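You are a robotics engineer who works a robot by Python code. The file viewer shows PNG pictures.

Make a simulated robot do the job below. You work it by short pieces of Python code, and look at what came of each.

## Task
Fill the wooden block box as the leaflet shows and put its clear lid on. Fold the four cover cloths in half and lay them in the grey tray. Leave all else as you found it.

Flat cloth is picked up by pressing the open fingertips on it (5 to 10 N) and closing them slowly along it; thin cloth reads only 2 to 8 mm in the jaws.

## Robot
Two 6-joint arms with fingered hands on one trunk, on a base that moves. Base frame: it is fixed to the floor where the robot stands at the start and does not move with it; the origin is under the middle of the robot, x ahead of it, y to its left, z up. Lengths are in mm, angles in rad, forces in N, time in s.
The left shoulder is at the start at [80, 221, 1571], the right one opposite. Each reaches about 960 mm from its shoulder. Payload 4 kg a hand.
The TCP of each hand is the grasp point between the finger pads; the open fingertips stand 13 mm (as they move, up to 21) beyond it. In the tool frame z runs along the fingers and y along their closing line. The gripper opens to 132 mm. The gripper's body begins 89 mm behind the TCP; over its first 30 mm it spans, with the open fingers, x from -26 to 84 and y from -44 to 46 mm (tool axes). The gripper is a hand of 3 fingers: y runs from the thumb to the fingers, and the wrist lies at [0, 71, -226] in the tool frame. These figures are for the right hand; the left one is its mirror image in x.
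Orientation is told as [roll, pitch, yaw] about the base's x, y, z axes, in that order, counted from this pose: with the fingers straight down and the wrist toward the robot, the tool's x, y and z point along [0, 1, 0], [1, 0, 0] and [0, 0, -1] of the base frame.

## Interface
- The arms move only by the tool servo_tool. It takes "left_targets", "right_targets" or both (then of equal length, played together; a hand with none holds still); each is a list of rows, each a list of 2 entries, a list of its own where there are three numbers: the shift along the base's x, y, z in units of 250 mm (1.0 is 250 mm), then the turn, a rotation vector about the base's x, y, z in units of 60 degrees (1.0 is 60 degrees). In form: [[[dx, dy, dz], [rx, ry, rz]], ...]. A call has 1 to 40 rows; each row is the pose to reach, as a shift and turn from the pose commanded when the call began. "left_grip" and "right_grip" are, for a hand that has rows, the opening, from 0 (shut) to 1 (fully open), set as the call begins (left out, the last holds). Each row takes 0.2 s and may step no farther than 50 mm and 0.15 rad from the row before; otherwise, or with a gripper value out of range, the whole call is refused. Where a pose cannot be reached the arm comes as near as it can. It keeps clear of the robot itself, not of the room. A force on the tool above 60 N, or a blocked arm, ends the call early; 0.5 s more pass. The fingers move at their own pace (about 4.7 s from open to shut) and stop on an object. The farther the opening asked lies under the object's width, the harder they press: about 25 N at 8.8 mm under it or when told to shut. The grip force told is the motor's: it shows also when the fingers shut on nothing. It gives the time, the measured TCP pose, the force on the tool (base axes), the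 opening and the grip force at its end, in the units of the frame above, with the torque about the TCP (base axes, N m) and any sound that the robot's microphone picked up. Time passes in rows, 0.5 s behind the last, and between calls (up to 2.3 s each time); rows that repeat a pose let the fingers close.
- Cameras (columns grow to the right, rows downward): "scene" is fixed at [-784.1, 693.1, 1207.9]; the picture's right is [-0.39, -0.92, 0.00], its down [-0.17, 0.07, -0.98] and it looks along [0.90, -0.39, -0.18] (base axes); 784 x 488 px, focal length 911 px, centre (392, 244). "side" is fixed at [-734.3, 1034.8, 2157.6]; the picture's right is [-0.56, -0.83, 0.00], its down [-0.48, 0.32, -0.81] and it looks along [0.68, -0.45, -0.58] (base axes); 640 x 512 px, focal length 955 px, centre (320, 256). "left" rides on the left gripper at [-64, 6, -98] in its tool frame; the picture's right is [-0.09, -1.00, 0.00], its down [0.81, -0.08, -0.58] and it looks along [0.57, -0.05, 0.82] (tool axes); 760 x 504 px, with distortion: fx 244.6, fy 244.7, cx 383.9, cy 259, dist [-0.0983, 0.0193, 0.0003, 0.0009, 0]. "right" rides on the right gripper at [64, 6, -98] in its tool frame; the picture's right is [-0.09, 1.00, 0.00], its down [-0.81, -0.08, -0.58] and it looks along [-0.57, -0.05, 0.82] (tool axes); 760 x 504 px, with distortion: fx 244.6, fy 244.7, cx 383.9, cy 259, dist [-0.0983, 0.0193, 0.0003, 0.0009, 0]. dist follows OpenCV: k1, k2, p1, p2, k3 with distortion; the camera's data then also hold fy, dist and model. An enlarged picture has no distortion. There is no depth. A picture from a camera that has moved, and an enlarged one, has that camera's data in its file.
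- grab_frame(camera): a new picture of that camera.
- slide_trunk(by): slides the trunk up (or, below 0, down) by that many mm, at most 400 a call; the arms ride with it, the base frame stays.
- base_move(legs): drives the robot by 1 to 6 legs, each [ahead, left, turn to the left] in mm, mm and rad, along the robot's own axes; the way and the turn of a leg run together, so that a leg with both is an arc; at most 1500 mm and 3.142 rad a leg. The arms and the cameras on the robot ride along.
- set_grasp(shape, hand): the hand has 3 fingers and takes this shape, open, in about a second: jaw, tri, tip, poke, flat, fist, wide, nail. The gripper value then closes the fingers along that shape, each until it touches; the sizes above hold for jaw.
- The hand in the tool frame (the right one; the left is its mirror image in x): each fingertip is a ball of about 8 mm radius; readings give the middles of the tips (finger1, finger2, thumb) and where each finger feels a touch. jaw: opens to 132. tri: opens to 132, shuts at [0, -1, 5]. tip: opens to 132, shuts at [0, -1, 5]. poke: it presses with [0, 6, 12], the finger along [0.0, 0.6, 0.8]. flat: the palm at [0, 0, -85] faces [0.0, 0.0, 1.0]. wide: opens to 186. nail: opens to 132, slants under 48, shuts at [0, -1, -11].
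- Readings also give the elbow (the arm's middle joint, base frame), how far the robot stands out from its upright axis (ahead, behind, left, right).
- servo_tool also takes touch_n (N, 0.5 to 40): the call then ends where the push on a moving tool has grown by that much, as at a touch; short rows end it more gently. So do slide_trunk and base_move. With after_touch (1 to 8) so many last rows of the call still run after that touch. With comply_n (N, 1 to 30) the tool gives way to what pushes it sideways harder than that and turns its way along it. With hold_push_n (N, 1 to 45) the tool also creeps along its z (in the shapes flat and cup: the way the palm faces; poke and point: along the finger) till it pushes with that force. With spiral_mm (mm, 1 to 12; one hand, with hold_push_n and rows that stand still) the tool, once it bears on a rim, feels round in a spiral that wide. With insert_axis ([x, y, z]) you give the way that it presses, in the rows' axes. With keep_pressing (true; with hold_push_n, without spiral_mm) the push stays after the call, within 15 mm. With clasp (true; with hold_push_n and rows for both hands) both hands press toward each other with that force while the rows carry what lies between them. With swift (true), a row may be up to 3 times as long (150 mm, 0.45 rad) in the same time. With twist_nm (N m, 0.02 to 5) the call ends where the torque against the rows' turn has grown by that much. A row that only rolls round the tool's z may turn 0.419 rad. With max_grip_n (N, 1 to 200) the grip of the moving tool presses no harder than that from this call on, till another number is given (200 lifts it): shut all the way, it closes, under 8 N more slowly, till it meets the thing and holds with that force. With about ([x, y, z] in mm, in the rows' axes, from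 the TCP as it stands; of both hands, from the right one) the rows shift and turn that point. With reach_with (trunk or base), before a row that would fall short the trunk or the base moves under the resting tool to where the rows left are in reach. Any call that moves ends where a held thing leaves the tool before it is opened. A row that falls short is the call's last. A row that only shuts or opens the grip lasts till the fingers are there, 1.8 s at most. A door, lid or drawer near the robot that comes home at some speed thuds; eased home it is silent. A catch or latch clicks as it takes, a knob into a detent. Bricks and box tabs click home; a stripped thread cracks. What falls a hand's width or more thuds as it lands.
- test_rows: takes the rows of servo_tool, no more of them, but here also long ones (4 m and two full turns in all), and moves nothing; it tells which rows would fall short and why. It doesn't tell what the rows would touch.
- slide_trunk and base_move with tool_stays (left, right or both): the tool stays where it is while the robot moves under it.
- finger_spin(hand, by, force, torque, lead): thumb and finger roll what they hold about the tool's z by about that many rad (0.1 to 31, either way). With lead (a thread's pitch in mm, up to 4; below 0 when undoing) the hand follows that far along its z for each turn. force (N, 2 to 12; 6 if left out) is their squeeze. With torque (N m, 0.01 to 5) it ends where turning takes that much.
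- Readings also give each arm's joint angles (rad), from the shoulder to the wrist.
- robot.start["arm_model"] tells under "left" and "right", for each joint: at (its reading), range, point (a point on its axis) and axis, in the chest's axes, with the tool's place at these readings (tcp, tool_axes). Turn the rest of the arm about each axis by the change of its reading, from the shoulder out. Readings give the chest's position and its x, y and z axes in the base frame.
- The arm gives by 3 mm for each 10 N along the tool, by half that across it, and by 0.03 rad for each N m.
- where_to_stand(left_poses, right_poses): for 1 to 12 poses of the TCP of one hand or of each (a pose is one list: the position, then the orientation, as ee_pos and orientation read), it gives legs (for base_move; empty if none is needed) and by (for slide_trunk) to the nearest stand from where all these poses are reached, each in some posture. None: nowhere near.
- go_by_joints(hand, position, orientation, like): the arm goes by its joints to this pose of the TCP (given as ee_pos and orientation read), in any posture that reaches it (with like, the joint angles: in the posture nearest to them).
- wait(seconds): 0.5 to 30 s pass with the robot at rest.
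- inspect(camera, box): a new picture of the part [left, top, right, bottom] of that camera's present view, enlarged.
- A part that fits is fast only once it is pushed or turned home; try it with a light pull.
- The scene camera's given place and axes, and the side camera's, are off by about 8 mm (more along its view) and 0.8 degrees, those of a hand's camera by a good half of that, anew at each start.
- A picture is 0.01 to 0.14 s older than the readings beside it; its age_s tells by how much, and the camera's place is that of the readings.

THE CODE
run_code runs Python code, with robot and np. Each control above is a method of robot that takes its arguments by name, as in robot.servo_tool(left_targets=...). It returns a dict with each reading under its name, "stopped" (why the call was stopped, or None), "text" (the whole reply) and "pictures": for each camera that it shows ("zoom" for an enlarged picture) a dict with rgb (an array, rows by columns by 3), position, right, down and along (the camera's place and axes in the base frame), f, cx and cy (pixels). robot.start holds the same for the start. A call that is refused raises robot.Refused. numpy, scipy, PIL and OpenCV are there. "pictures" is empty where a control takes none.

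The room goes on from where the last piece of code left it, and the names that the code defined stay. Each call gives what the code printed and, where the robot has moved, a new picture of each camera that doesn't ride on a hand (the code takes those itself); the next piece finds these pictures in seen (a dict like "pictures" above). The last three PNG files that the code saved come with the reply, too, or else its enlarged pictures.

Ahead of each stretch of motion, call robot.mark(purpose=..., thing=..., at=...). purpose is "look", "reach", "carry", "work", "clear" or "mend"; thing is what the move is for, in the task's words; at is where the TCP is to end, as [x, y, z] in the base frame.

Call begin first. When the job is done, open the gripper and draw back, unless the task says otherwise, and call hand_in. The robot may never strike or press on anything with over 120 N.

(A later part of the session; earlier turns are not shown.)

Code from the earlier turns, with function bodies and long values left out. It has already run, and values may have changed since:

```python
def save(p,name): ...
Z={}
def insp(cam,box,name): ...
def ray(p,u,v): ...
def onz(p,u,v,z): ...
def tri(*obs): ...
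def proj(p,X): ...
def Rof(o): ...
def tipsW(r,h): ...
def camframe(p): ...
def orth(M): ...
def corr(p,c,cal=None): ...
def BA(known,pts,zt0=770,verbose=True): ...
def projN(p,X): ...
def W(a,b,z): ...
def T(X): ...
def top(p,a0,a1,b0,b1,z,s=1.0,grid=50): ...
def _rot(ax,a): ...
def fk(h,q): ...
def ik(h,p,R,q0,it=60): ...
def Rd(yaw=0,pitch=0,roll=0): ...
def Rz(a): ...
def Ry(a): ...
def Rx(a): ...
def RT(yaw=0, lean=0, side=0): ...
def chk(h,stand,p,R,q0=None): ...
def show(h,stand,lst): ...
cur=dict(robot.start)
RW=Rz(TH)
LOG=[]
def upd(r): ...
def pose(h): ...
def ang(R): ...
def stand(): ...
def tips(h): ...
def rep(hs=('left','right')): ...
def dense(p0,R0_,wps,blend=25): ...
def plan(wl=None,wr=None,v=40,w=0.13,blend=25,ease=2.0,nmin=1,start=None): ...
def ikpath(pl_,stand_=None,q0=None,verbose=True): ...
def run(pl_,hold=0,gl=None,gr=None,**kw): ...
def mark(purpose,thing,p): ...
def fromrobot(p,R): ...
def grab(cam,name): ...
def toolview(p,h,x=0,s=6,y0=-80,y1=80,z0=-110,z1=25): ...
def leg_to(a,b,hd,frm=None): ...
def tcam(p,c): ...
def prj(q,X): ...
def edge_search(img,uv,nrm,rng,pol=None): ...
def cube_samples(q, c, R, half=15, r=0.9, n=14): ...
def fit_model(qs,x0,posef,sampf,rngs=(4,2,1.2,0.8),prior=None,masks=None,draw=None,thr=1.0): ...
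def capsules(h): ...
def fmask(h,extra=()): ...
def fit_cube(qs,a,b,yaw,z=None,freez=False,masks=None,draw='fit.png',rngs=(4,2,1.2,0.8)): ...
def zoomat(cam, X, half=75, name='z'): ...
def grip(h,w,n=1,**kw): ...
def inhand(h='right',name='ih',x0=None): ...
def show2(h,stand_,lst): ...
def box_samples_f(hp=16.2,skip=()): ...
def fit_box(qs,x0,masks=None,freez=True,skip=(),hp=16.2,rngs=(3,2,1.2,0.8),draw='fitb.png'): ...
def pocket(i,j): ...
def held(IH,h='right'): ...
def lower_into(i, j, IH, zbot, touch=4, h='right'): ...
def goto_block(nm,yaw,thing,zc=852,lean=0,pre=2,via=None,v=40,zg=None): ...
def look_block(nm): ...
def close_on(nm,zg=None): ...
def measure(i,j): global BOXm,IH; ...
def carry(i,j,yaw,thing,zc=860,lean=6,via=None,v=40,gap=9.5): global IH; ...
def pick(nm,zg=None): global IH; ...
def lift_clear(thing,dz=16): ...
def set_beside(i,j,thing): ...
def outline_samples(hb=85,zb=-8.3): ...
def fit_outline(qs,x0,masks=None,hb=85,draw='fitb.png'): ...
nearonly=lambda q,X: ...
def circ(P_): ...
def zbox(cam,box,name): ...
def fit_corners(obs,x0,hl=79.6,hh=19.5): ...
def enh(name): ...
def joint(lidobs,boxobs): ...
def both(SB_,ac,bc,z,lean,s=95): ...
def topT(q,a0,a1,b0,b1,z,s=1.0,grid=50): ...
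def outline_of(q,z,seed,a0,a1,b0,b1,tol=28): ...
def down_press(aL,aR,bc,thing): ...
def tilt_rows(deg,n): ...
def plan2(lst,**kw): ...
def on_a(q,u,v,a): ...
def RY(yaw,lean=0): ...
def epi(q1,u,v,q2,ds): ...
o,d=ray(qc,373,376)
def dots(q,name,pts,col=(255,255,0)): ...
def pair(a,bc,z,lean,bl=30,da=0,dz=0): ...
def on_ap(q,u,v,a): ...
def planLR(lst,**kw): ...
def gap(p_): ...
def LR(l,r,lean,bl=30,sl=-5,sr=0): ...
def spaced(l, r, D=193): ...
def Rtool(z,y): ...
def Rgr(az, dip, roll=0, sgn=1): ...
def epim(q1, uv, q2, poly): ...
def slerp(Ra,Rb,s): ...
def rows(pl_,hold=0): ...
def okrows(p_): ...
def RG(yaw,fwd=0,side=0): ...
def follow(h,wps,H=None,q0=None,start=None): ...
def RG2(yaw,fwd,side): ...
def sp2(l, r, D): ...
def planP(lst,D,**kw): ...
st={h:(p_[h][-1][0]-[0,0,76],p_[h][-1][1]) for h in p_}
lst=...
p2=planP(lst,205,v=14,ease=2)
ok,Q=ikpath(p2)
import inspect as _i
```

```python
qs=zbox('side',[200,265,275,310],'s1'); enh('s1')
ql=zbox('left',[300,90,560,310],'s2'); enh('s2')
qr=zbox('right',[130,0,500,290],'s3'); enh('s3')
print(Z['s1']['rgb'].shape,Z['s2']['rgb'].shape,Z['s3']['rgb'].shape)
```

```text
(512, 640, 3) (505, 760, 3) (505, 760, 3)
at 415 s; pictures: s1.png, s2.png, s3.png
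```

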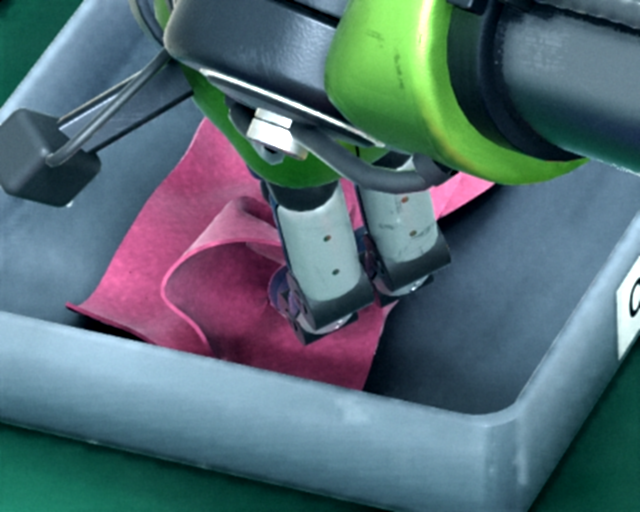

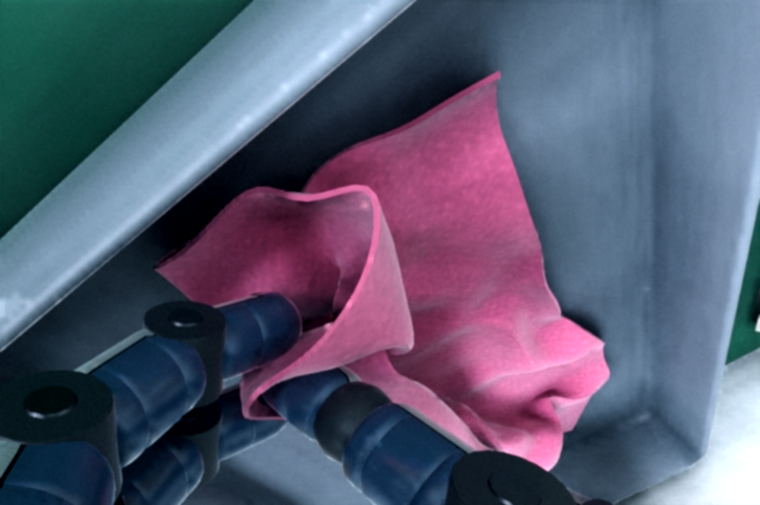

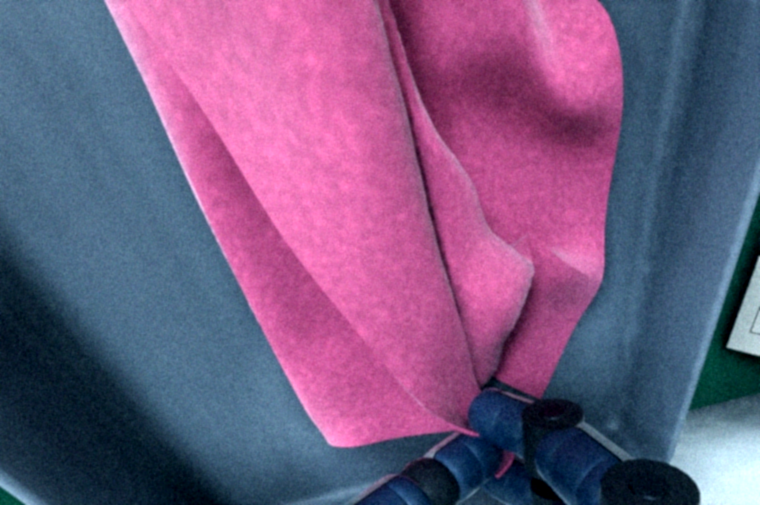

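```python
print('A',tri((qs,67,306),(ql,498,75)))
print('fold L',onz(ql,157,268,789),onz(qs,362,390,789))
pl_=[(212,355),(200,332),(172,305),(164,288),(180,260),(230,243),(278,248)]
for uv in [(255,188),(305,195),(340,190),(368,190),(378,230),(360,285),(335,325),(290,358)]:
    try: print(uv,epim(ql,uv,qs,pl_))
    except Exception as e: print(uv,e)
print('fold R',onz(qr,332,445,789), onz(qr,105,0,789), 'B',onz(qr,602,275,789))
```

```text
A (array([ 864.85, -334.45,  791.18]), [0.8, 0.8])
fold L [ 774.75 -319.57  789.  ] [ 773.29 -330.39  789.  ]
(255, 188) (array([ 808.4, -309.9,  806.3]), 0.6)
(305, 195) (array([ 815.9, -323.7,  797.6]), 0.0)
(340, 190) (array([ 823.7, -341.1,  780. ]), 0.1)
(368, 190) (array([ 831. , -354.9,  769.1]), 0.0)
(378, 230) (array([ 824.3, -324.1,  822.1]), 0.0)
(360, 285) (array([ 815.6, -328.5,  827.5]), 0.0)
(335, 325) (array([ 806.6, -333.7,  827.9]), 0.0)
(290, 358) (array([ 796. , -328.9,  833.1]), 0.0)
fold R [ 772.27 -547.46  789.  ] [ 768.97 -440.64  789.  ] B [ 876.92 -501.91  789.  ]
at 415 s; pictures: none, as the robot has not moved
```

```python
for r in LOG[-14:]:
    try:
        print(r['clock'], T(r['left_ee_pos']).round(0), ang(RW.T@Rof(r['left_orientation'])), T(r['right_ee_pos']).round(0), ang(RW.T@Rof(r['right_orientation'])), r['left_width'], r['right_width'])
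    except Exception as e: print(e)
print(cur['left_joint angles'],cur['right_joint angles'])
am=robot.start['arm_model']['left']
print([ (j.get('range')) for j in am['joints']] if 'joints' in am else am.keys())
```

```text
360.9 [ 787. -217.  932.] [ 39.46  60.36 -46.74] [ 765. -232. 1135.] [145.39   1.27   2.05] 0.0 7.3
366.9 [ 701.  -44. 1160.] [ 0.19 62.28  0.27] [ 760. -235. 1140.] [145.39   1.27   2.05] 0.0 7.3
368.0 [ 701.  -44. 1160.] [ 0.19 62.28  0.27] [ 760. -235. 1140.] [145.39   1.37   1.98] 0.0 50.9
369.1 [ 701.  -44. 1160.] [ 0.19 62.28  0.27] [ 760. -235. 1140.] [145.39   1.37   1.98] 0.0 51.0
384.0 [ 690.  -21. 1170.] [119.92  15.08  -0.06] [ 610. -180. 1000.] [-13.61  32.51  65.95] 0.0 39.4
387.5 [ 689.  -19. 1170.] [148.19  15.14   0.09] [648. -88. 984.] [-13.8   48.52  71.85] 0.0 39.4
389.3 [ 690.  -19. 1169.] [148.19  15.14   0.09] [692. -41. 972.] [-13.07  56.97  74.65] 0.0 33.7
392.1 [ 690.  -19. 1170.] [148.19  15.14   0.09] [692. -41. 972.] [-13.13  56.96  74.66] 0.0 0.0
396.2 [ 690.  -10. 1110.] [152.14   9.8  -14.92] [ 690. -210. 1105.] [ 0.66 48.01  0.68] 0.0 0.0
405.3 [ 852. -342. 1060.] [139.79   9.86 -22.04] [ 868. -543. 1108.] [-0.45 44.08 -7.25] 0.0 0.0
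407.4 [ 842. -325. 1060.] [139.81   9.93 -21.95] [ 878. -522. 1108.] [ 0.26 43.64 -6.95] 0.0 0.0
408.9 [ 842. -325.  984.] [139.79   9.86 -22.04] [ 878. -522. 1032.] [ 0.26 43.64 -6.95] 0.0 0.0
411.9 [ 748. -324.  888.] [138.36   6.22 -24.24] [ 772. -525.  924.] [-0.03 34.3  -6.04] 0.0 0.0
414.9 [ 785. -337.  825.] [137.76   4.21 -19.84] [ 825. -538.  826.] [ 0.17 16.78 -5.88] 0.0 0.0
[-0.49, 0.188, 0.0, 1.112, 0.813, -0.468, 2.407] [0.115, 0.346, 0.0, 1.025, -0.143, -1.761, -0.093]
dict_keys(['at', 'range', 'point', 'axis', 'slides', 'tcp', 'tool_axes'])
at 415 s; pictures: none, as the robot has not moved
```

```python
lst=[((752,852),(788,-534,872),RG(138,5,-21),RT(0,22,-6),25),
     ((716,864),(744,-531,897),RG(138,6,-22),RT(0,26,-6),15),
     ((697,855),(720,-531,890),RG(138,6,-22),RT(0,25,-6),0)]
p_=planP(lst,205,v=14); gap(p_); ikpath(p_); okrows(p_)
mark('mend','pink cover cloth',(720,-531,890))
r=run(p_); rep()
qs=zbox('side',[180,215,310,319],'s1'); enh('s1')
ql=zbox('left',[250,40,600,320],'s2'); enh('s2')
qr=zbox('right',[130,0,560,300],'s3'); enh('s3')
```

```text
gap [205. 205. 205. 205. 205. 205. 205. 205. 205. 205. 205. 205.]
left 12 rows; max err 0.0 min marg 0.31 maxdq 0.05 min b of arm -263 end q [-0.59 -0.08  1.5   0.6  -0.46  2.69] 
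right 12 rows; max err 0.0 min marg 0.10 maxdq 0.10 min b of arm -520 end q [ 0.14 -0.08  1.74 -0.14 -1.9  -0.15] 
t 417.8 stopped None stand [ 259.4 -238.9    0.3 1507.5]
  left [ 696.6 -329.8  855.3] ypr [137.99   5.68 -21.86] w 0.0 g 20.0 F [ 0.21  0.46 -0.1 ] M [-0.09  0.01  0.02] tips [[-12.0, 2.1, 4.8], [11.7, 0.7, 4.9], [0.7, -6.1, 3.5]]
  right [ 720.  -530.6  890.6] ypr [-0.18 25.12 -6.31] w 0.0 g 20.2 F [ 1.43  1.8  -0.5 ] M [-0.28  0.21 -0.11] tips [[12.0, 1.9, 5.7], [-12.3, 2.6, 6.1], [-0.2, -2.4, 3.5]]
at 418 s; pictures: scene, side, s1.png, s2.png, s3.png
```

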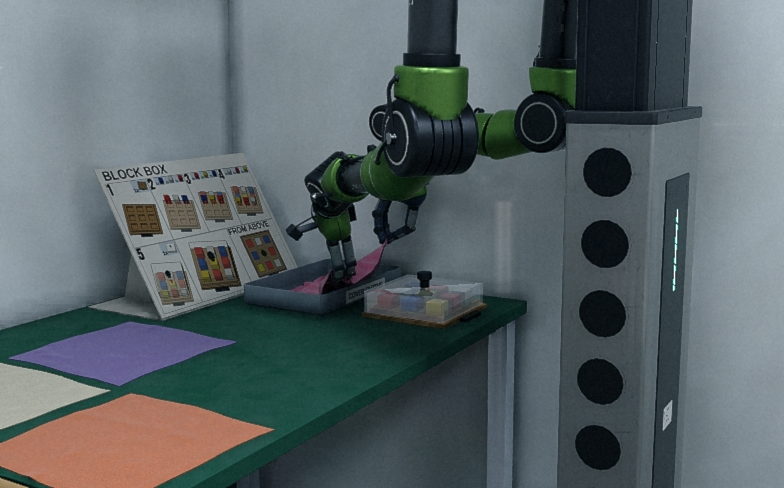

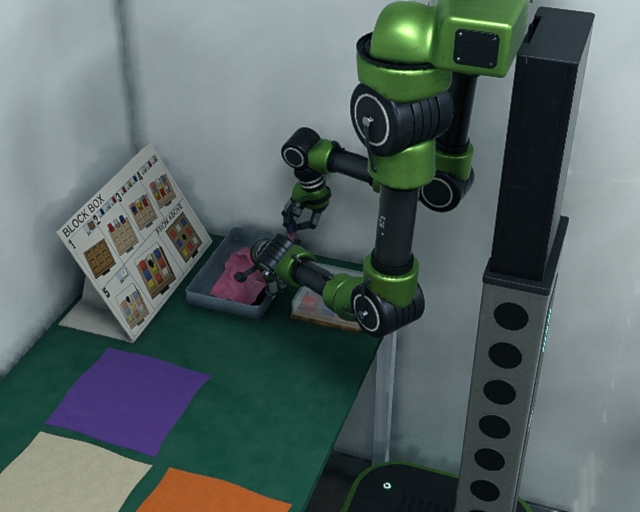

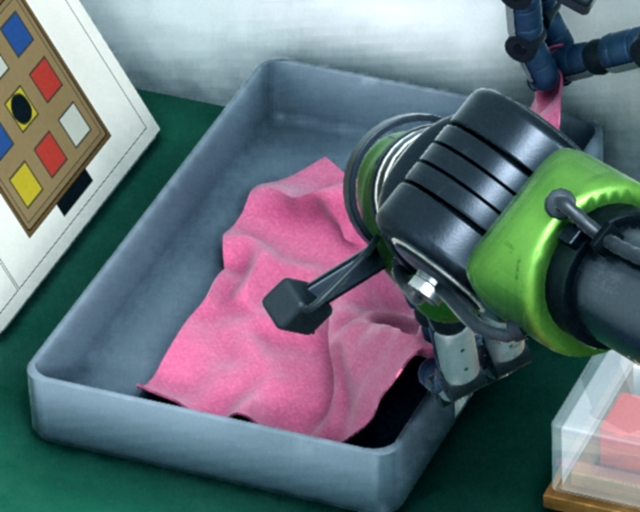

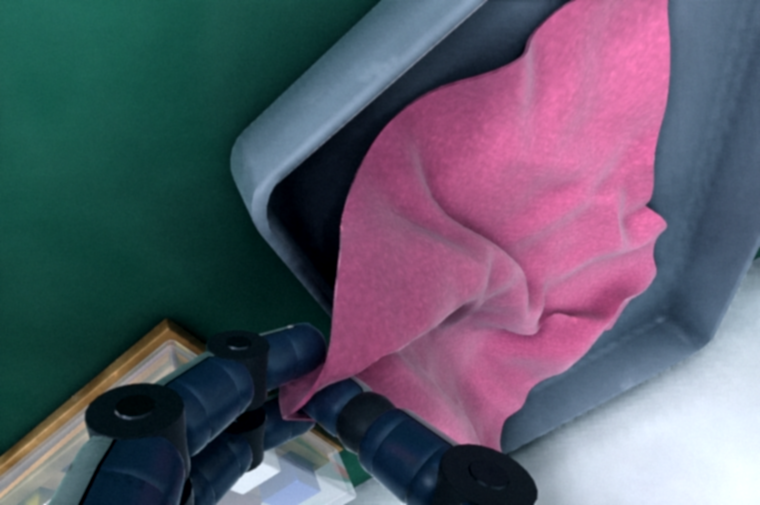

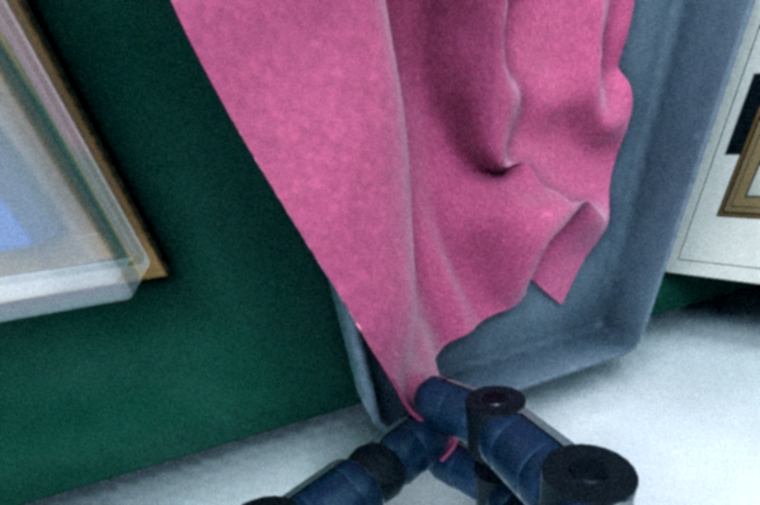

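```python
qc=zbox('scene',[250,215,410,320],'s4'); enh('s4')
print('B',onz(qr,561,302,788),onz(qs,326,158,788), 'bump',onz(qr,607,220,790),onz(qr,535,282,788))
print('A',onz(qs,139,386,790))
for uv in [(500,315),(470,332),(440,352)]: print([onz(qr,*uv,z).round(0) for z in (790,810,830)])
for uv in [(430,92),(385,128),(345,205),(336,290)]: print([onz(ql,*uv,z).round(0) for z in (790,810,830)])
for uv in [(290,432),(345,440),(375,415),(395,378),(420,355)]: print('s',[onz(qs,*uv,z).round(0) for z in (790,810,830)])
```

```text
B [ 852.89 -545.82  788.  ] [ 857.11 -546.66  788.  ] bump [ 875.47 -501.31  790.  ] [ 830.   -529.13  788.  ]
A [ 863.85 -336.24  790.  ]
[array([ 805., -544.,  790.]), array([ 792., -534.,  810.]), array([ 779., -524.,  830.])]
[array([ 784., -550.,  790.]), array([ 774., -539.,  810.]), array([ 763., -528.,  830.])]
[array([ 764., -558.,  790.]), array([ 756., -546.,  810.]), array([ 747., -535.,  830.])]
[array([ 783., -319.,  790.]), array([ 775., -308.,  810.]), array([ 767., -297.,  830.])]
[array([ 765., -319.,  790.]), array([ 760., -308.,  810.]), array([ 755., -297.,  830.])]
[array([ 742., -332.,  790.]), array([ 740., -319.,  810.]), array([ 738., -307.,  830.])]
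[array([ 720., -364.,  790.]), array([ 721., -346.,  810.]), array([ 722., -329.,  830.])]
s [array([ 781., -328.,  790.]), array([ 770., -305.,  810.]), array([ 759., -282.,  830.])]
s [array([ 754., -331.,  790.]), array([ 743., -308.,  810.]), array([ 733., -285.,  830.])]
s [array([ 748., -354.,  790.]), array([ 738., -330.,  810.]), array([ 727., -307.,  830.])]
s [array([ 751., -384.,  790.]), array([ 740., -360.,  810.]), array([ 729., -336.,  830.])]
s [array([ 746., -405.,  790.]), array([ 736., -381.,  810.]), array([ 725., -356.,  830.])]
at 418 s; pictures: s4.png
```

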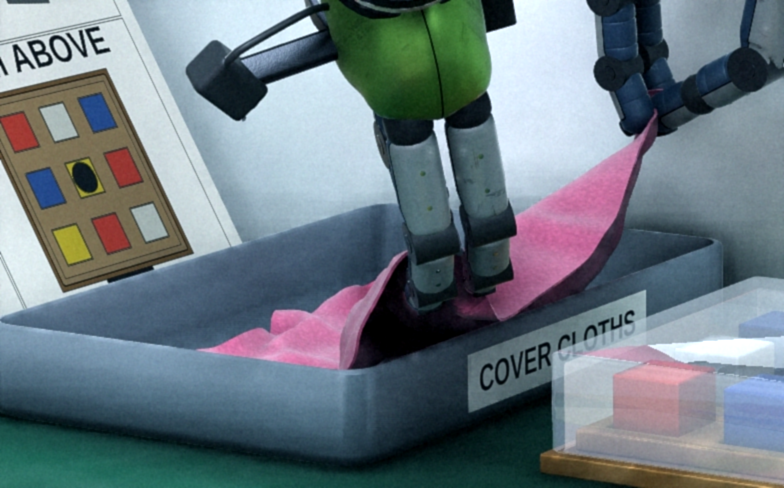

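```python
def Fh(h): return (RW.T@np.array(cur[h+'_wrist_force'])).round(1)
lst=[((716,862),(728,-537,884),RG(138,6,-22),RT(0,25,-6),0)]
p_=planP(lst,219,v=3,ease=1); gap(p_); ikpath(p_); okrows(p_)
mark('work','pink cover cloth',(728,-537,884))
r=run(p_,touch_n=3.5); rep(); print(np.linalg.norm(pose('left')[0]-pose('right')[0]))
qc=zbox('scene',[250,215,410,320],'s1'); enh('s1')
ql=zbox('left',[250,40,600,320],'s2'); enh('s2')
qr=zbox('right',[130,0,560,300],'s3'); enh('s3')
```

```text
gap [206. 208. 209. 211. 213. 214. 216. 218. 219.]
left 9 rows; max err 0.0 min marg 0.31 maxdq 0.01 min b of arm -250 end q [-0.53 -0.06  1.49  0.66 -0.5   2.62] 
right 9 rows; max err 0.0 min marg 0.11 maxdq 0.01 min b of arm -520 end q [ 0.15 -0.06  1.7  -0.15 -1.88 -0.16] 
t 420.0 stopped None stand [ 259.4 -238.9    0.3 1507.5]
  left [ 715.8 -320.   862. ] ypr [138.17   6.25 -22.08] w 0.0 g 19.9 F [-0.29 -1.76 -0.4 ] M [-0.11 -0.09  0.05] tips [[-12.0, 2.1, 4.8], [11.7, 0.7, 4.9], [0.7, -6.1, 3.5]]
  right [ 727.9 -536.3  883.4] ypr [-0.   24.71 -5.63] w 0.0 g 19.9 F [ 1.01  3.59 -1.2 ] M [-0.27  0.14 -0.1 ] tips [[12.0, 1.9, 5.7], [-12.3, 2.6, 6.1], [-0.2, -2.4, 3.5]]
217.67820285917466
at 420 s; pictures: scene, side, s1.png, s2.png, s3.png
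```

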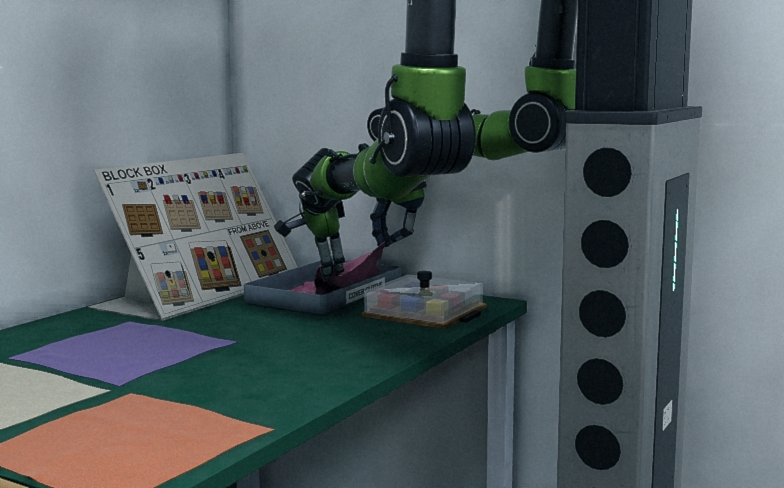

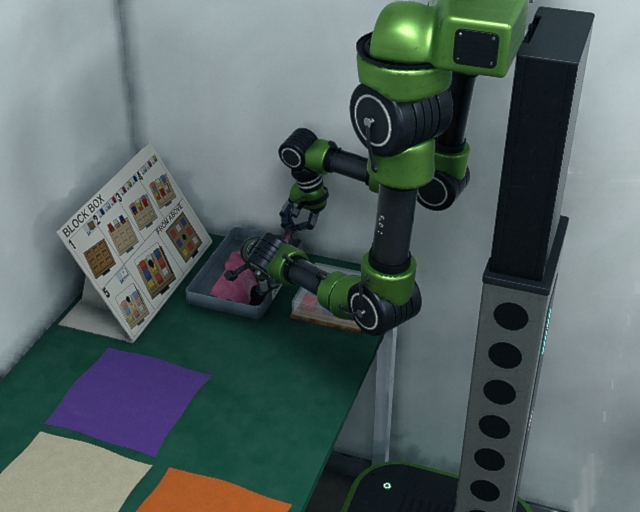

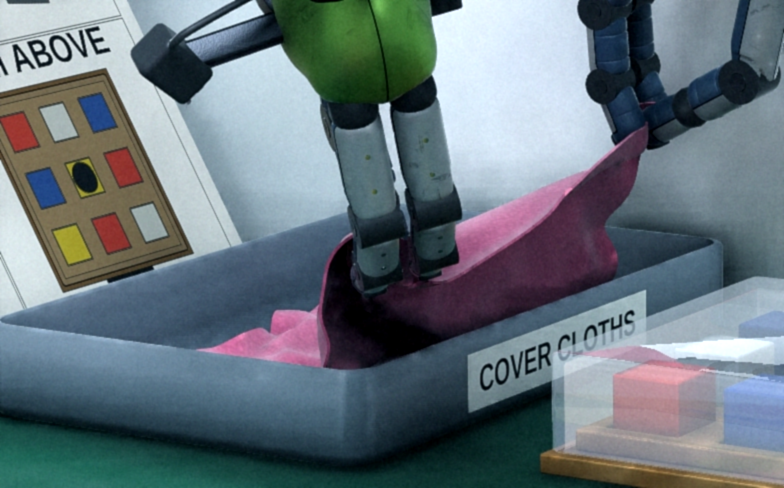

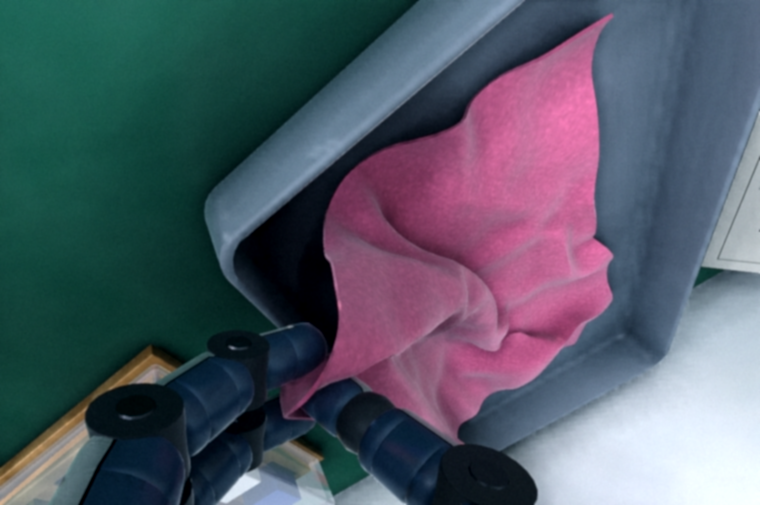

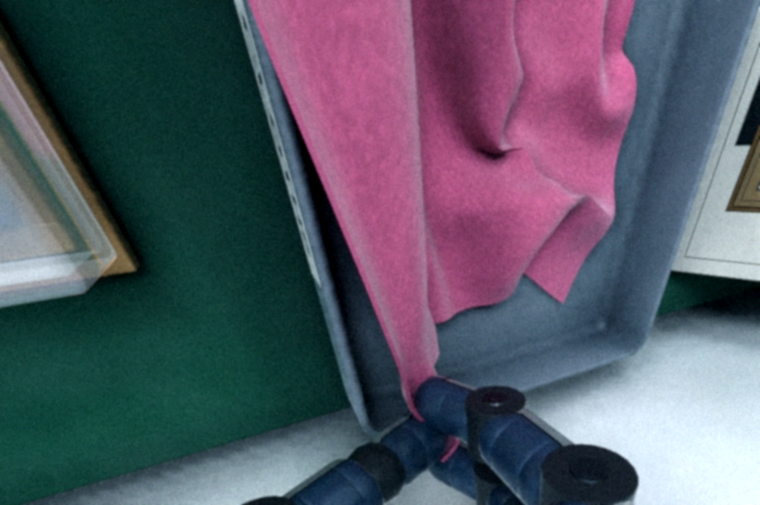

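```python
lst=[((728,857),(735,-537,862),RG(138,6,-21),RT(0,21,-6),12),
     ((760,846),(792,-540,848),RG(138,5,-20),RT(0,19,-6),20),
     ((784,818),(846,-541,806),RG(138,4,-18),RT(0,12,-6),0)]
p_=planP(lst,213,v=13); gap(p_); ok,Q=ikpath(p_); okrows(p_)
print(p_['left'][-1][0])
mark('work','pink cover cloth',(846,-541,806))
r=run(p_); rep(); print(np.linalg.norm(pose('left')[0]-pose('right')[0]))
qc=zbox('scene',[235,215,395,320],'s1'); enh('s1')
ql=zbox('left',[250,40,600,320],'s2'); enh('s2')
qr=zbox('right',[130,0,560,300],'s3'); enh('s3')
```

```text
gap [217. 215. 213. 213. 213. 213. 213. 212. 212. 212. 212. 213. 213. 213.]
left 14 rows; max err 0.0 min marg 0.37 maxdq 0.04 min b of arm -269 end q [-0.51  0.2   1.07  0.76 -0.45  2.44] 
right 14 rows; max err 0.0 min marg 0.12 maxdq 0.14 min b of arm -523 end q [ 0.11  0.56  0.6  -0.14 -1.64 -0.06] 
[ 784.   -337.58  818.  ]
t 423.8 stopped None stand [ 259.3 -239.     0.3 1507.5]
  left [ 784.2 -337.5  817.4] ypr [137.98   3.89 -18.22] w 0.0 g 20.0 F [ 0.2  0.1 -0.6] M [-0.16 -0.03  0.02] tips [[-12.0, 2.1, 4.8], [11.7, 0.7, 4.9], [0.7, -6.1, 3.5]]
  right [ 846.  -541.5  805.5] ypr [ 0.2  12.18 -6.23] w 0.0 g 19.7 F [-0.11  2.06  0.2 ] M [-0.23  0.02 -0.02] tips [[12.0, 1.9, 5.7], [-12.3, 2.6, 6.1], [-0.2, -2.4, 3.5]]
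213.49372356113884
at 424 s; pictures: scene, side, s1.png, s2.png, s3.png
```

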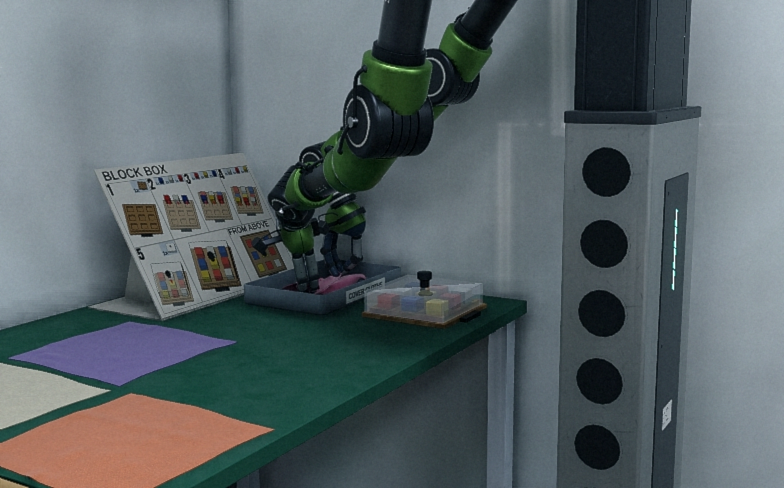

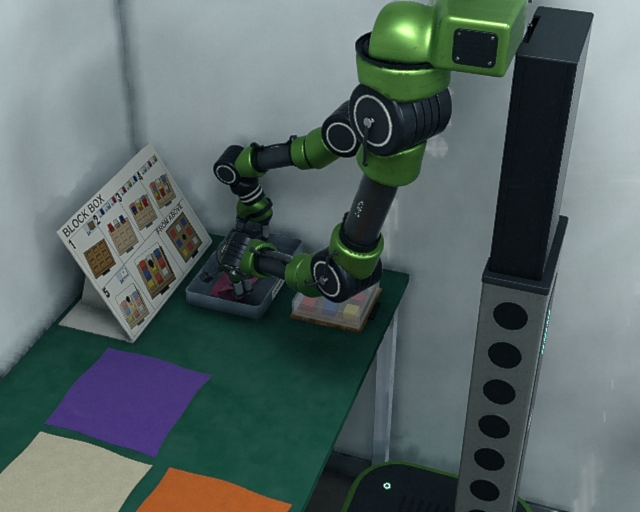

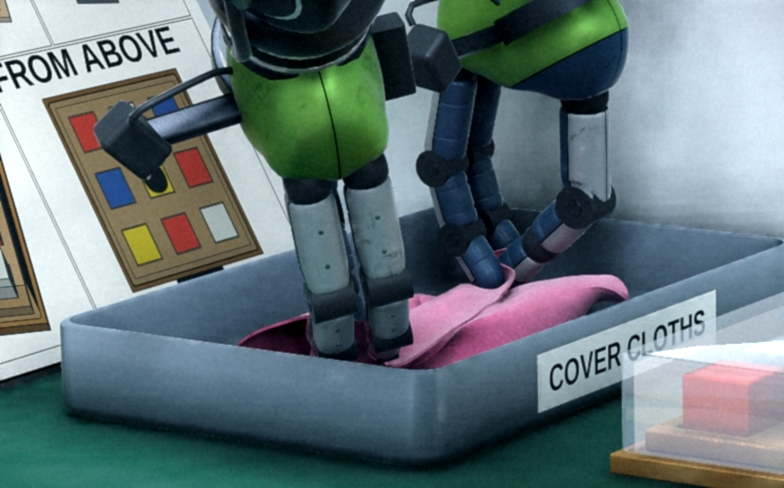

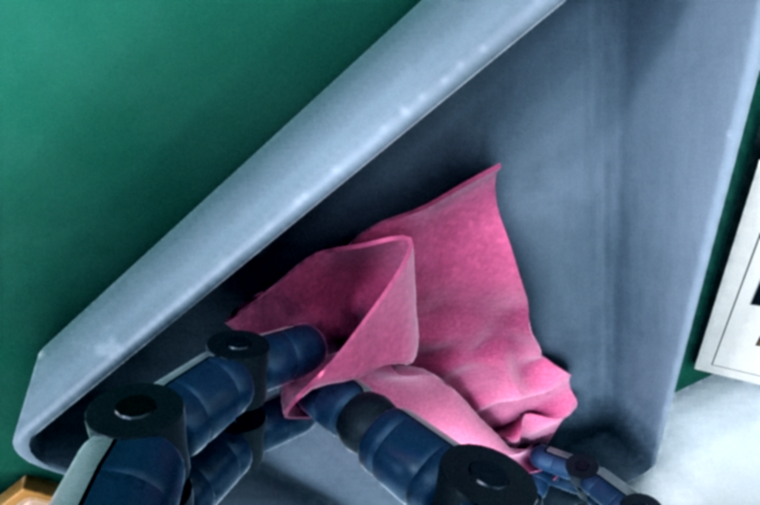

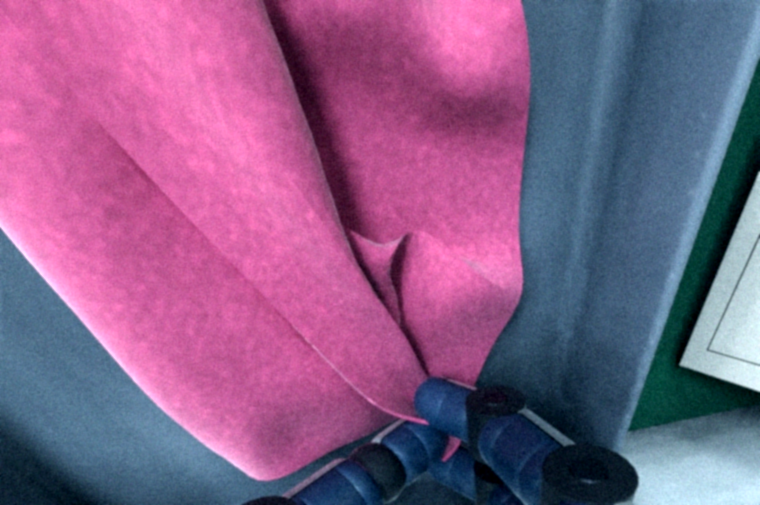

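```python
qs=zbox('side',[200,265,275,310],'s1'); enh('s1')
for uv in [(262,478),(150,400),(0,222)]: print('foldR',onz(qr,*uv,797).round(0))
print('foldL',onz(ql,230,322,792).round(0),'apex',[onz(ql,410,238,z).round(0) for z in (795,805,815)])
print('ridge',[onz(qr,*uv,810).round(0) for uv in [(268,0),(330,190),(428,375)]])
print('flap edge',[onz(qr,*uv,808).round(0) for uv in [(100,120),(230,260),(330,360)]])
```

```text
foldR [ 786. -551.  797.]
foldR [ 771. -515.  797.]
foldR [ 768. -474.  797.]
foldL [ 776. -321.  792.] apex [array([ 836., -333.,  795.]), array([ 834., -326.,  805.]), array([ 833., -318.,  815.])]
ridge [array([ 828., -450.,  810.]), array([ 830., -472.,  810.]), array([ 844., -514.,  810.])]
flap edge [array([ 799., -461.,  808.]), array([ 808., -482.,  808.]), array([ 821., -506.,  808.])]
at 424 s; pictures: s1.png
```

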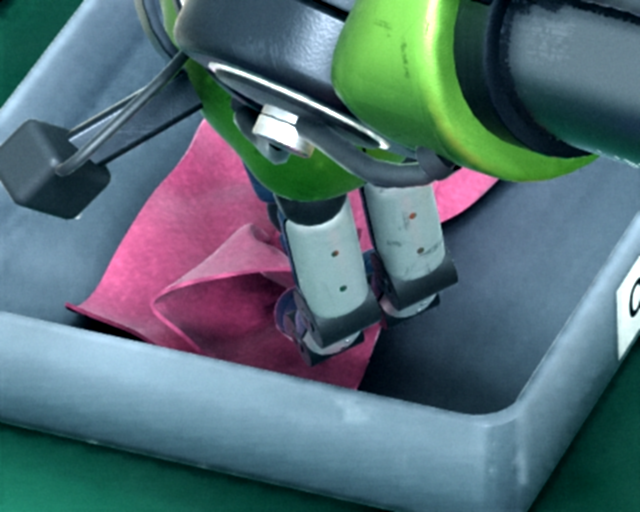

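```python
lst=[((792,900),(822,-541,905),RG(138,6,-22),RT(0,28,-6),40),
     ((800,1068),(812,-541,1082),RG(139,10,-22),RT(0,44,-6),0)]
p_=planP(lst,209,v=32); gap(p_); ok,Q=ikpath(p_); okrows(p_)
S2=(190,71,0.3,1507.5); d=np.array([S2[0]-stand()[0],S2[1]-stand()[1],0])
st={h:(p_[h][-1][0]+d,p_[h][-1][1]) for h in p_}; print(st['left'][0],st['right'][0])
for H in (1507.5,1540,1570):
  for fl,fr in ((4,15),(10,25),(20,30)):
    lst2=[((640,950),(655,-231,962),RG(138,10,-20),RT(0,38,-4),60),((520,840),(535,-231,845),RG(138,fl,-18),RT(0,fr+6,-2),30),((478,812),(486,-231,806),RG(138,fl,-18),RT(0,fr,0),0)]
    p2=planP(lst2,212,v=25,start=st); print(H,fl,fr); ikpath(p2,(*S2[:3],H),Q)
```

```text
gap [213. 211. 210. 209. 209. 209. 209. 209. 209. 209. 209.]
left 11 rows; max err 0.0 min marg 0.03 maxdq 0.10 min b of arm -267 end q [-0.48  0.14  1.86  0.36 -0.96  2.97] 
right 11 rows; max err 21.7 min marg 0.00 maxdq 0.27 min b of arm -527 end q [ 0.17  0.07  2.08 -0.1  -2.01 -0.22] [ 0.  0.  0.  0.  0.  0.  0.  0.  8. 18. 22.]
Traceback (most recent call last):
  File "code210", line 4, in <module>
    p_=planP(lst,209,v=32); gap(p_); ok,Q=ikpath(p_); okrows(p_)
                                                      ~~~~~~^^^^
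  File "code181", line 14, in okrows
    t=robot.test_rows(**rows(p_))['text']; assert t.startswith('every'),t
                                                  ~~~~~~~~~~~~^^^^^^^^^
AssertionError: right hand would fall short: row 9, 10, 11 (row 9: joint 5 at its end (1 is at the shoulder); short by 10.0 mm and 0.0 rad; the last pose is in reach with the trunk moved by 50.0 mm; with reach_with the robot looks for a place from which the rows are in reach)
left fingertips at the last pose, as now bent (base frame): [[844.0, 213.0, 1061.0], [843.0, 189.0, 1066.0], [850.0, 201.0, 1067.0]]
right fingertips at the last pose, as now bent (base frame): [[973.0, 53.0, 1078.0], [988.0, 34.0, 1082.0], [976.0, 39.0, 1077.0]]
at 424 s; pictures: scene, side
```

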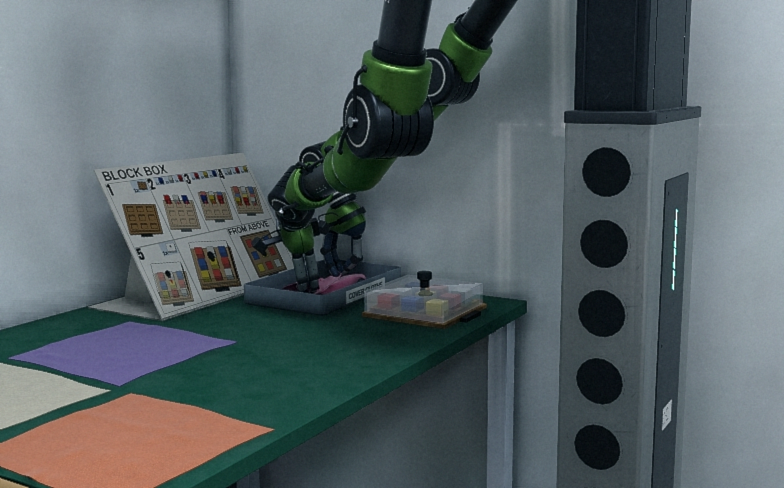

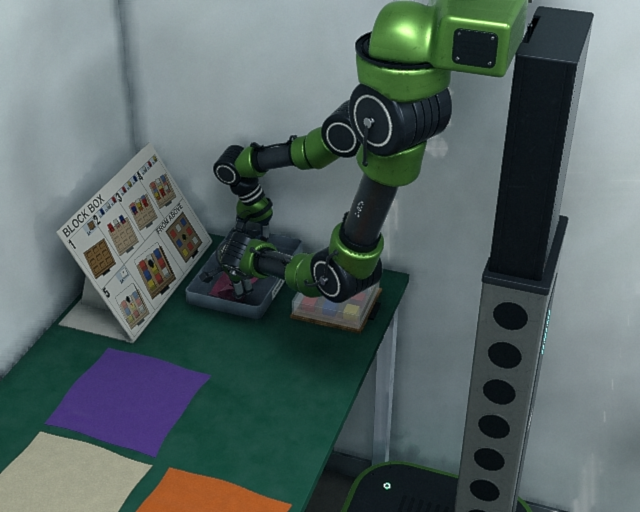

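```python
lst=[((792,900),(822,-541,905),RG(136,6,-22),RT(0,28,-6),40),
     ((800,1003),(812,-541,1015),RG(130,12,-20),RT(0,41,-6),0)]
p_=planP(lst,209,v=32); gap(p_); ok,Q=ikpath(p_); okrows(p_)
for S2 in [(190,71,0.3,1572.5),(160,71,0.3,1572.5)]:
  d=np.array([S2[0]-stand()[0],S2[1]-stand()[1],65])
  st={h:(p_[h][-1][0]+d,p_[h][-1][1]) for h in p_}; print(st['left'][0],st['right'][0])
  for fl,fr in ((4,10),(10,20),(20,30)):
    lst2=[((660,975),(670,-231,985),RG(105,22,-14),RT(0,38,-4),60),((530,845),(535,-231,848),RG(65,fl+6,-8),RT(0,fr+6,-2),30),((482,810),(480,-231,806),RG(50,fl,-5),RT(0,fr,0),0)]
    p2=planP(lst2,210,v=25,start=st); print(S2,fl,fr); ikpath(p2,S2,Q)
```

```text
gap [213. 212. 210. 209. 209. 209. 209. 209. 209.]
left 9 rows; max err 0.0 min marg 0.34 maxdq 0.10 min b of arm -267 end q [-0.48  0.1   1.71  0.51 -0.81  2.66] 
right 9 rows; max err 0.0 min marg 0.08 maxdq 0.26 min b of arm -526 end q [ 0.16  0.03  1.93 -0.11 -1.93 -0.2 ] 
[ 730.69  -22.68 1068.  ] [ 742.69 -230.99 1080.  ]
(190, 71, 0.3, 1572.5) 4 10
left 18 rows; max err 0.0 min marg 0.37 maxdq 0.13 min b of arm 14 end q [-0.79  0.    1.18  0.8  -1.14  1.29] 
right 18 rows; max err 0.0 min marg 0.09 maxdq 0.05 min b of arm -231 end q [ 0.34 -0.24  1.44 -0.17 -1.7  -0.31] 
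(190, 71, 0.3, 1572.5) 10 20
left 18 rows; max err 0.0 min marg 0.37 maxdq 0.13 min b of arm 14 end q [-0.84 -0.05  1.24  0.74 -1.04  1.31] 
right 18 rows; max err 0.0 min marg 0.09 maxdq 0.04 min b of arm -231 end q [ 0.4  -0.34  1.52 -0.13 -1.51 -0.36] 
(190, 71, 0.3, 1572.5) 20 30
left 18 rows; max err 0.0 min marg 0.37 maxdq 0.13 min b of arm 13 end q [-0.94 -0.11  1.3   0.62 -0.85  1.37] 
right 18 rows; max err 0.0 min marg 0.09 maxdq 0.05 min b of arm -231 end q [ 0.49 -0.42  1.56 -0.09 -1.29 -0.45] 
[ 700.69  -22.68 1068.  ] [ 712.69 -230.99 1080.  ]
(160, 71, 0.3, 1572.5) 4 10
left 17 rows; max err 0.0 min marg 0.38 maxdq 0.16 min b of arm 14 end q [-0.73  0.06  1.1   0.79 -1.18  1.24] 
right 17 rows; max err 0.0 min marg 0.09 maxdq 0.05 min b of arm -231 end q [ 0.3  -0.17  1.38 -0.15 -1.71 -0.28] 
(160, 71, 0.3, 1572.5) 10 20
left 17 rows; max err 0.0 min marg 0.38 maxdq 0.16 min b of arm 14 end q [-0.77  0.01  1.17  0.74 -1.08  1.25] 
right 17 rows; max err 0.0 min marg 0.09 maxdq 0.05 min b of arm -231 end q [ 0.35 -0.27  1.47 -0.12 -1.53 -0.32] 
(160, 71, 0.3, 1572.5) 20 30
left 17 rows; max err 0.0 min marg 0.38 maxdq 0.16 min b of arm 13 end q [-0.86 -0.06  1.24  0.64 -0.89  1.29] 
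right 17 rows; max err 0.0 min marg 0.09 maxdq 0.05 min b of arm -231 end q [ 0.42 -0.36  1.51 -0.07 -1.32 -0.39]
at 424 s; pictures: scene, side
```

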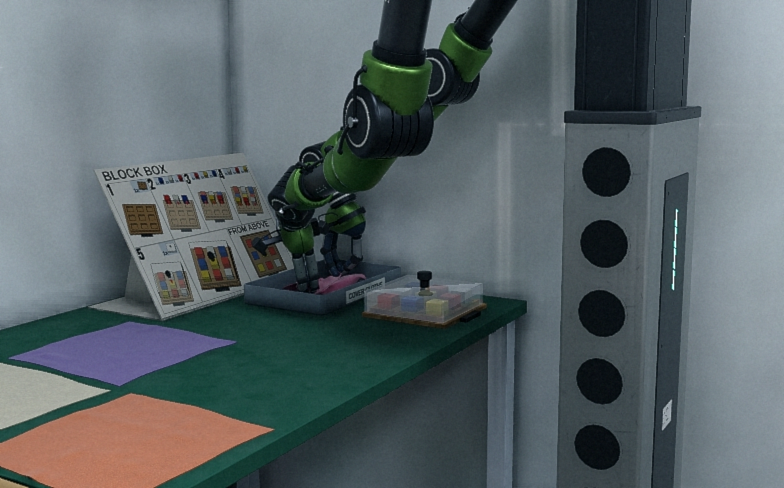

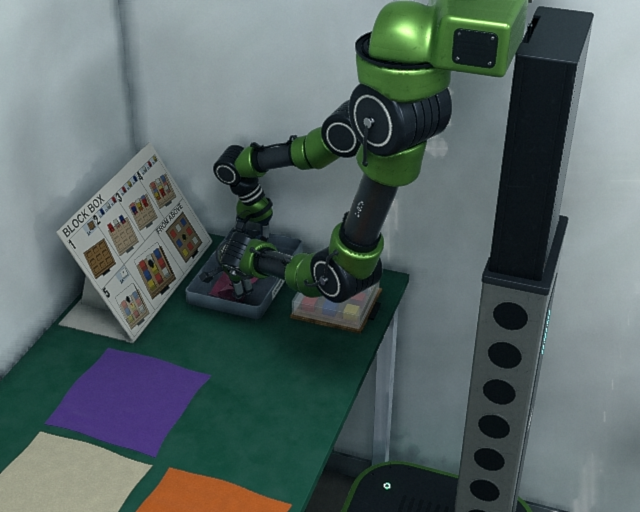

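```python
mark('mend','pink cover cloth',(812,-541,1080))
r=run(p_); print(r['stopped'])
upd(robot.slide_trunk(by=65)); rep()
qc=zbox('scene',[215,130,455,320],'s1'); enh('s1')
qs=zbox('side',[160,150,340,320],'s2'); enh('s2')
```

```text
None
t 427.6 stopped None stand [ 259.3 -239.     0.3 1571.7]
  left [ 800.2 -332.4 1068.1] ypr [130.15  11.89 -19.56] w 0.0 g 20.3 F [-0.34 -0.12 -0.3 ] M [-0.03 -0.06  0.07] tips [[-11.9, 1.1, 5.1], [11.1, 1.9, 4.6], [0.7, -6.1, 3.5]]
  right [ 811.9 -541.7 1080.1] ypr [ 0.16 41.09 -5.96] w 0.0 g 19.6 F [ 1.94  2.67 -0.9 ] M [-0.41  0.21 -0.28] tips [[12.0, 1.9, 5.7], [-12.1, 2.7, 4.8], [-0.2, -2.4, 3.5]]
at 428 s; pictures: scene, side, s1.png, s2.png
```

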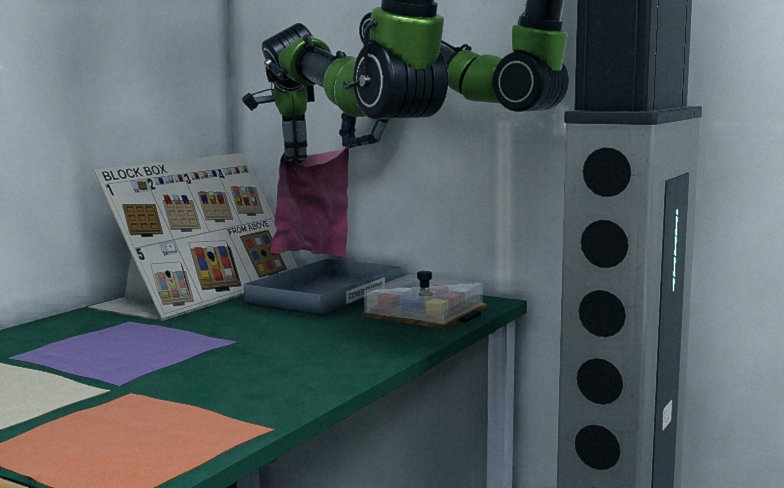

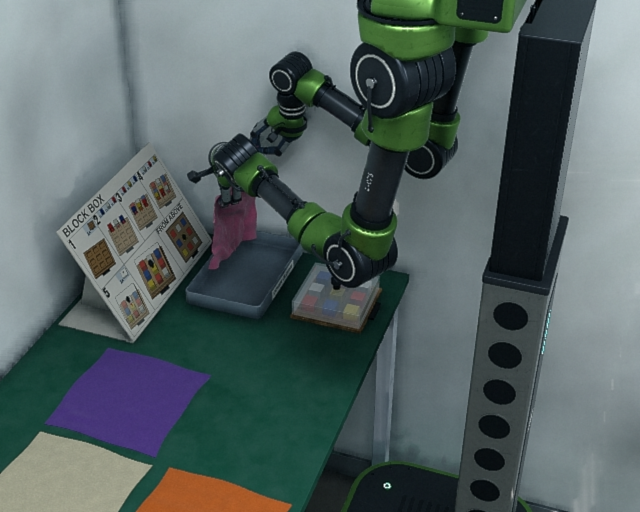

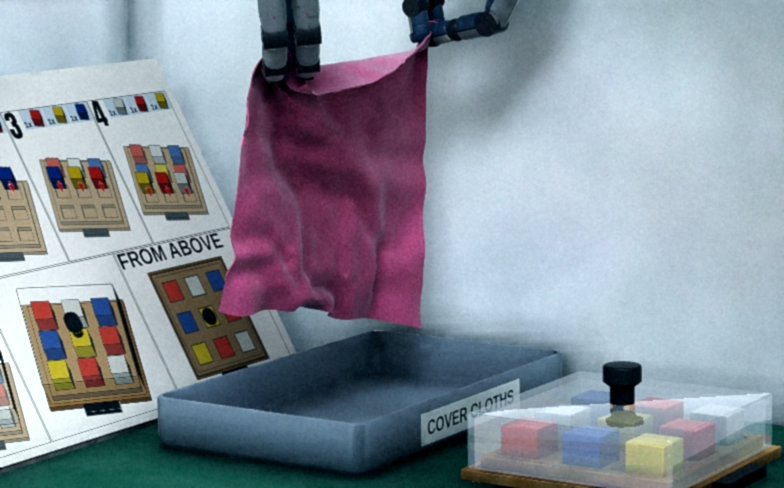

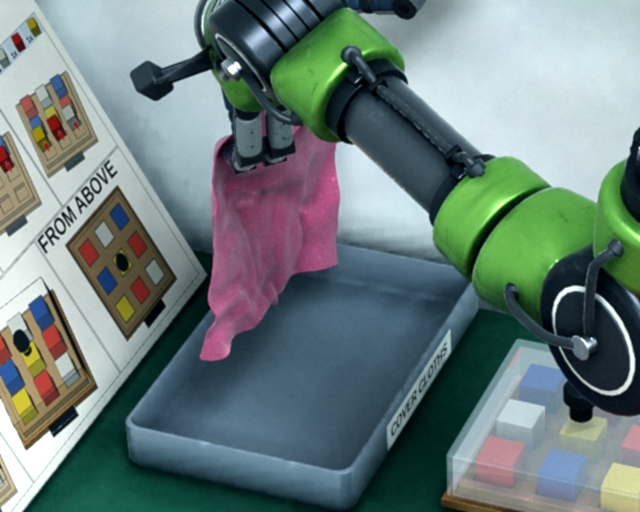

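```python
print('A',tri((qc,220,313),(qs,201,357)),'B',tri((qc,421,327),(qs,338,266)))
qc2=zbox('scene',[262,215,362,275],'s1'); enh('s1')
qs2=zbox('side',[200,225,275,280],'s2'); enh('s2')
```

```text
A (array([ 838.67, -301.85,  889.9 ]), [4.1, 4.1]) B (array([ 816.04, -521.01,  841.37]), [1.3, 1.3])
at 429 s; pictures: s1.png, s2.png
```

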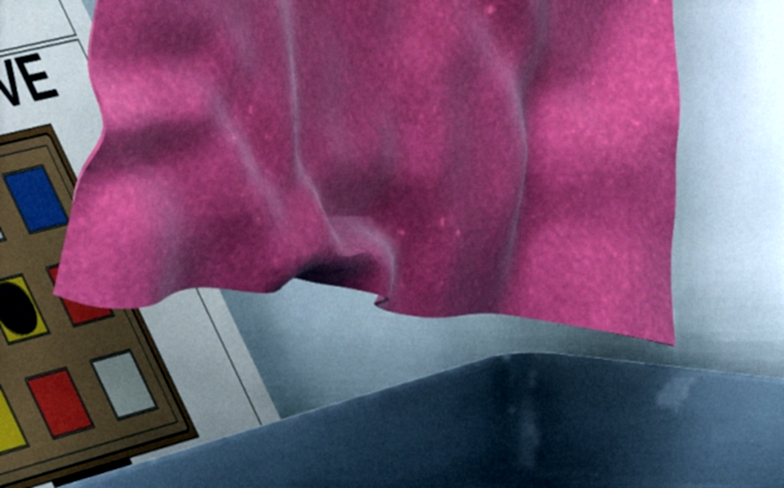

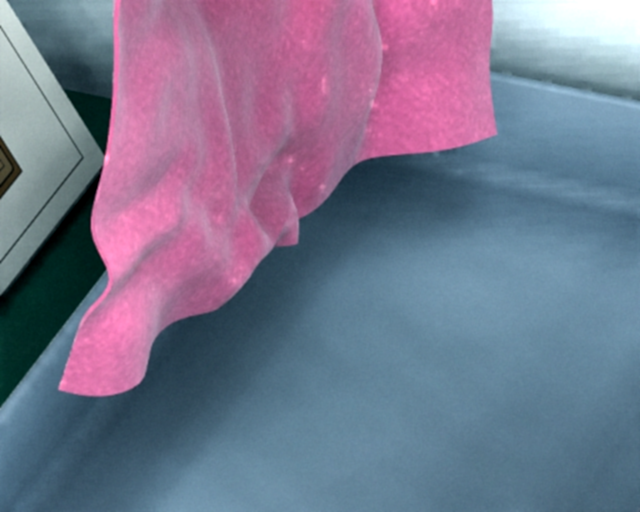

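```python
mark('mend','pink cover cloth',(472,-231,806))
upd(robot.base_move(legs=[leg_to(190,71,0.0)])); rep()
bR=pose('right')[0][1]
lst2=[((722,1015),(735,bR,1040),RG(125,15,-18),RT(0,40,-5),15),
      ((700,988),(712,bR,1018),RG(118,18,-16),RT(0,40,-4),15),
      ((640,937),(640,bR,962),RG(100,22,-13),RT(0,36,-3),40),
      ((542,857),(540,bR,870),RG(68,18,-8),RT(0,27,-2),30),
      ((478,810),(472,bR,805),RG(50,12,-5),RT(0,22,0),0)]
p2=planP(lst2,210,v=24); gap(p2); ikpath(p2); okrows(p2)
r=run(p2); rep()
qc=zbox('scene',[100,270,420,470],'s1'); enh('s1')
qs=zbox('side',[160,310,400,502],'s2'); enh('s2')
grab('left','s3')
```

```text
t 431.3 stopped None stand [ 188.5   72.7   -0.2 1571.8]
  left [ 731.3  -23.3 1068.9] ypr [129.99  11.84 -19.59] w 0.0 g 20.1 F [-0.66  0.11 -1.  ] M [-0.1  -0.15  0.08] tips [[-11.9, 1.1, 5.1], [11.1, 1.9, 4.6], [0.7, -6.1, 3.5]]
  right [ 741.8 -232.2 1081.3] ypr [-0.19 41.06 -6.23] w 0.0 g 19.4 F [ 1.5   2.74 -1.5 ] M [-0.42  0.09 -0.28] tips [[12.0, 1.9, 5.7], [-12.1, 2.7, 4.8], [-0.2, -2.4, 3.5]]
gap [210. 210. 210. 210. 210. 210. 210. 210. 210. 210. 210. 210. 210. 210. 210. 210. 210. 210. 210. 210.]
left 20 rows; max err 0.0 min marg 0.35 maxdq 0.12 min b of arm 12 end q [-0.86 -0.07  1.26  0.72 -1.    1.33] 
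right 20 rows; max err 0.0 min marg 0.09 maxdq 0.04 min b of arm -232 end q [ 0.43 -0.36  1.54 -0.13 -1.46 -0.39] 
t 436.1 stopped None stand [ 188.6   72.6   -0.2 1571.8]
  left [478.1 -23.3 810.1] ypr [50.01 11.9  -4.95] w 0.0 g 19.9 F [ 0.04 -0.28  0.  ] M [0.   0.   0.05] tips [[-11.9, 1.1, 5.1], [11.1, 1.9, 4.6], [0.7, -6.1, 3.5]]
  right [ 472.1 -233.5  804.6] ypr [-0.06 21.89 -0.02] w 0.0 g 20.2 F [1.39 2.08 0.  ] M [-0.33  0.21 -0.07] tips [[12.0, 1.9, 5.7], [-11.7, 2.8, 5.8], [-0.2, -2.4, 3.5]]
at 436 s; pictures: scene, side, s1.png, s2.png, s3.png
```

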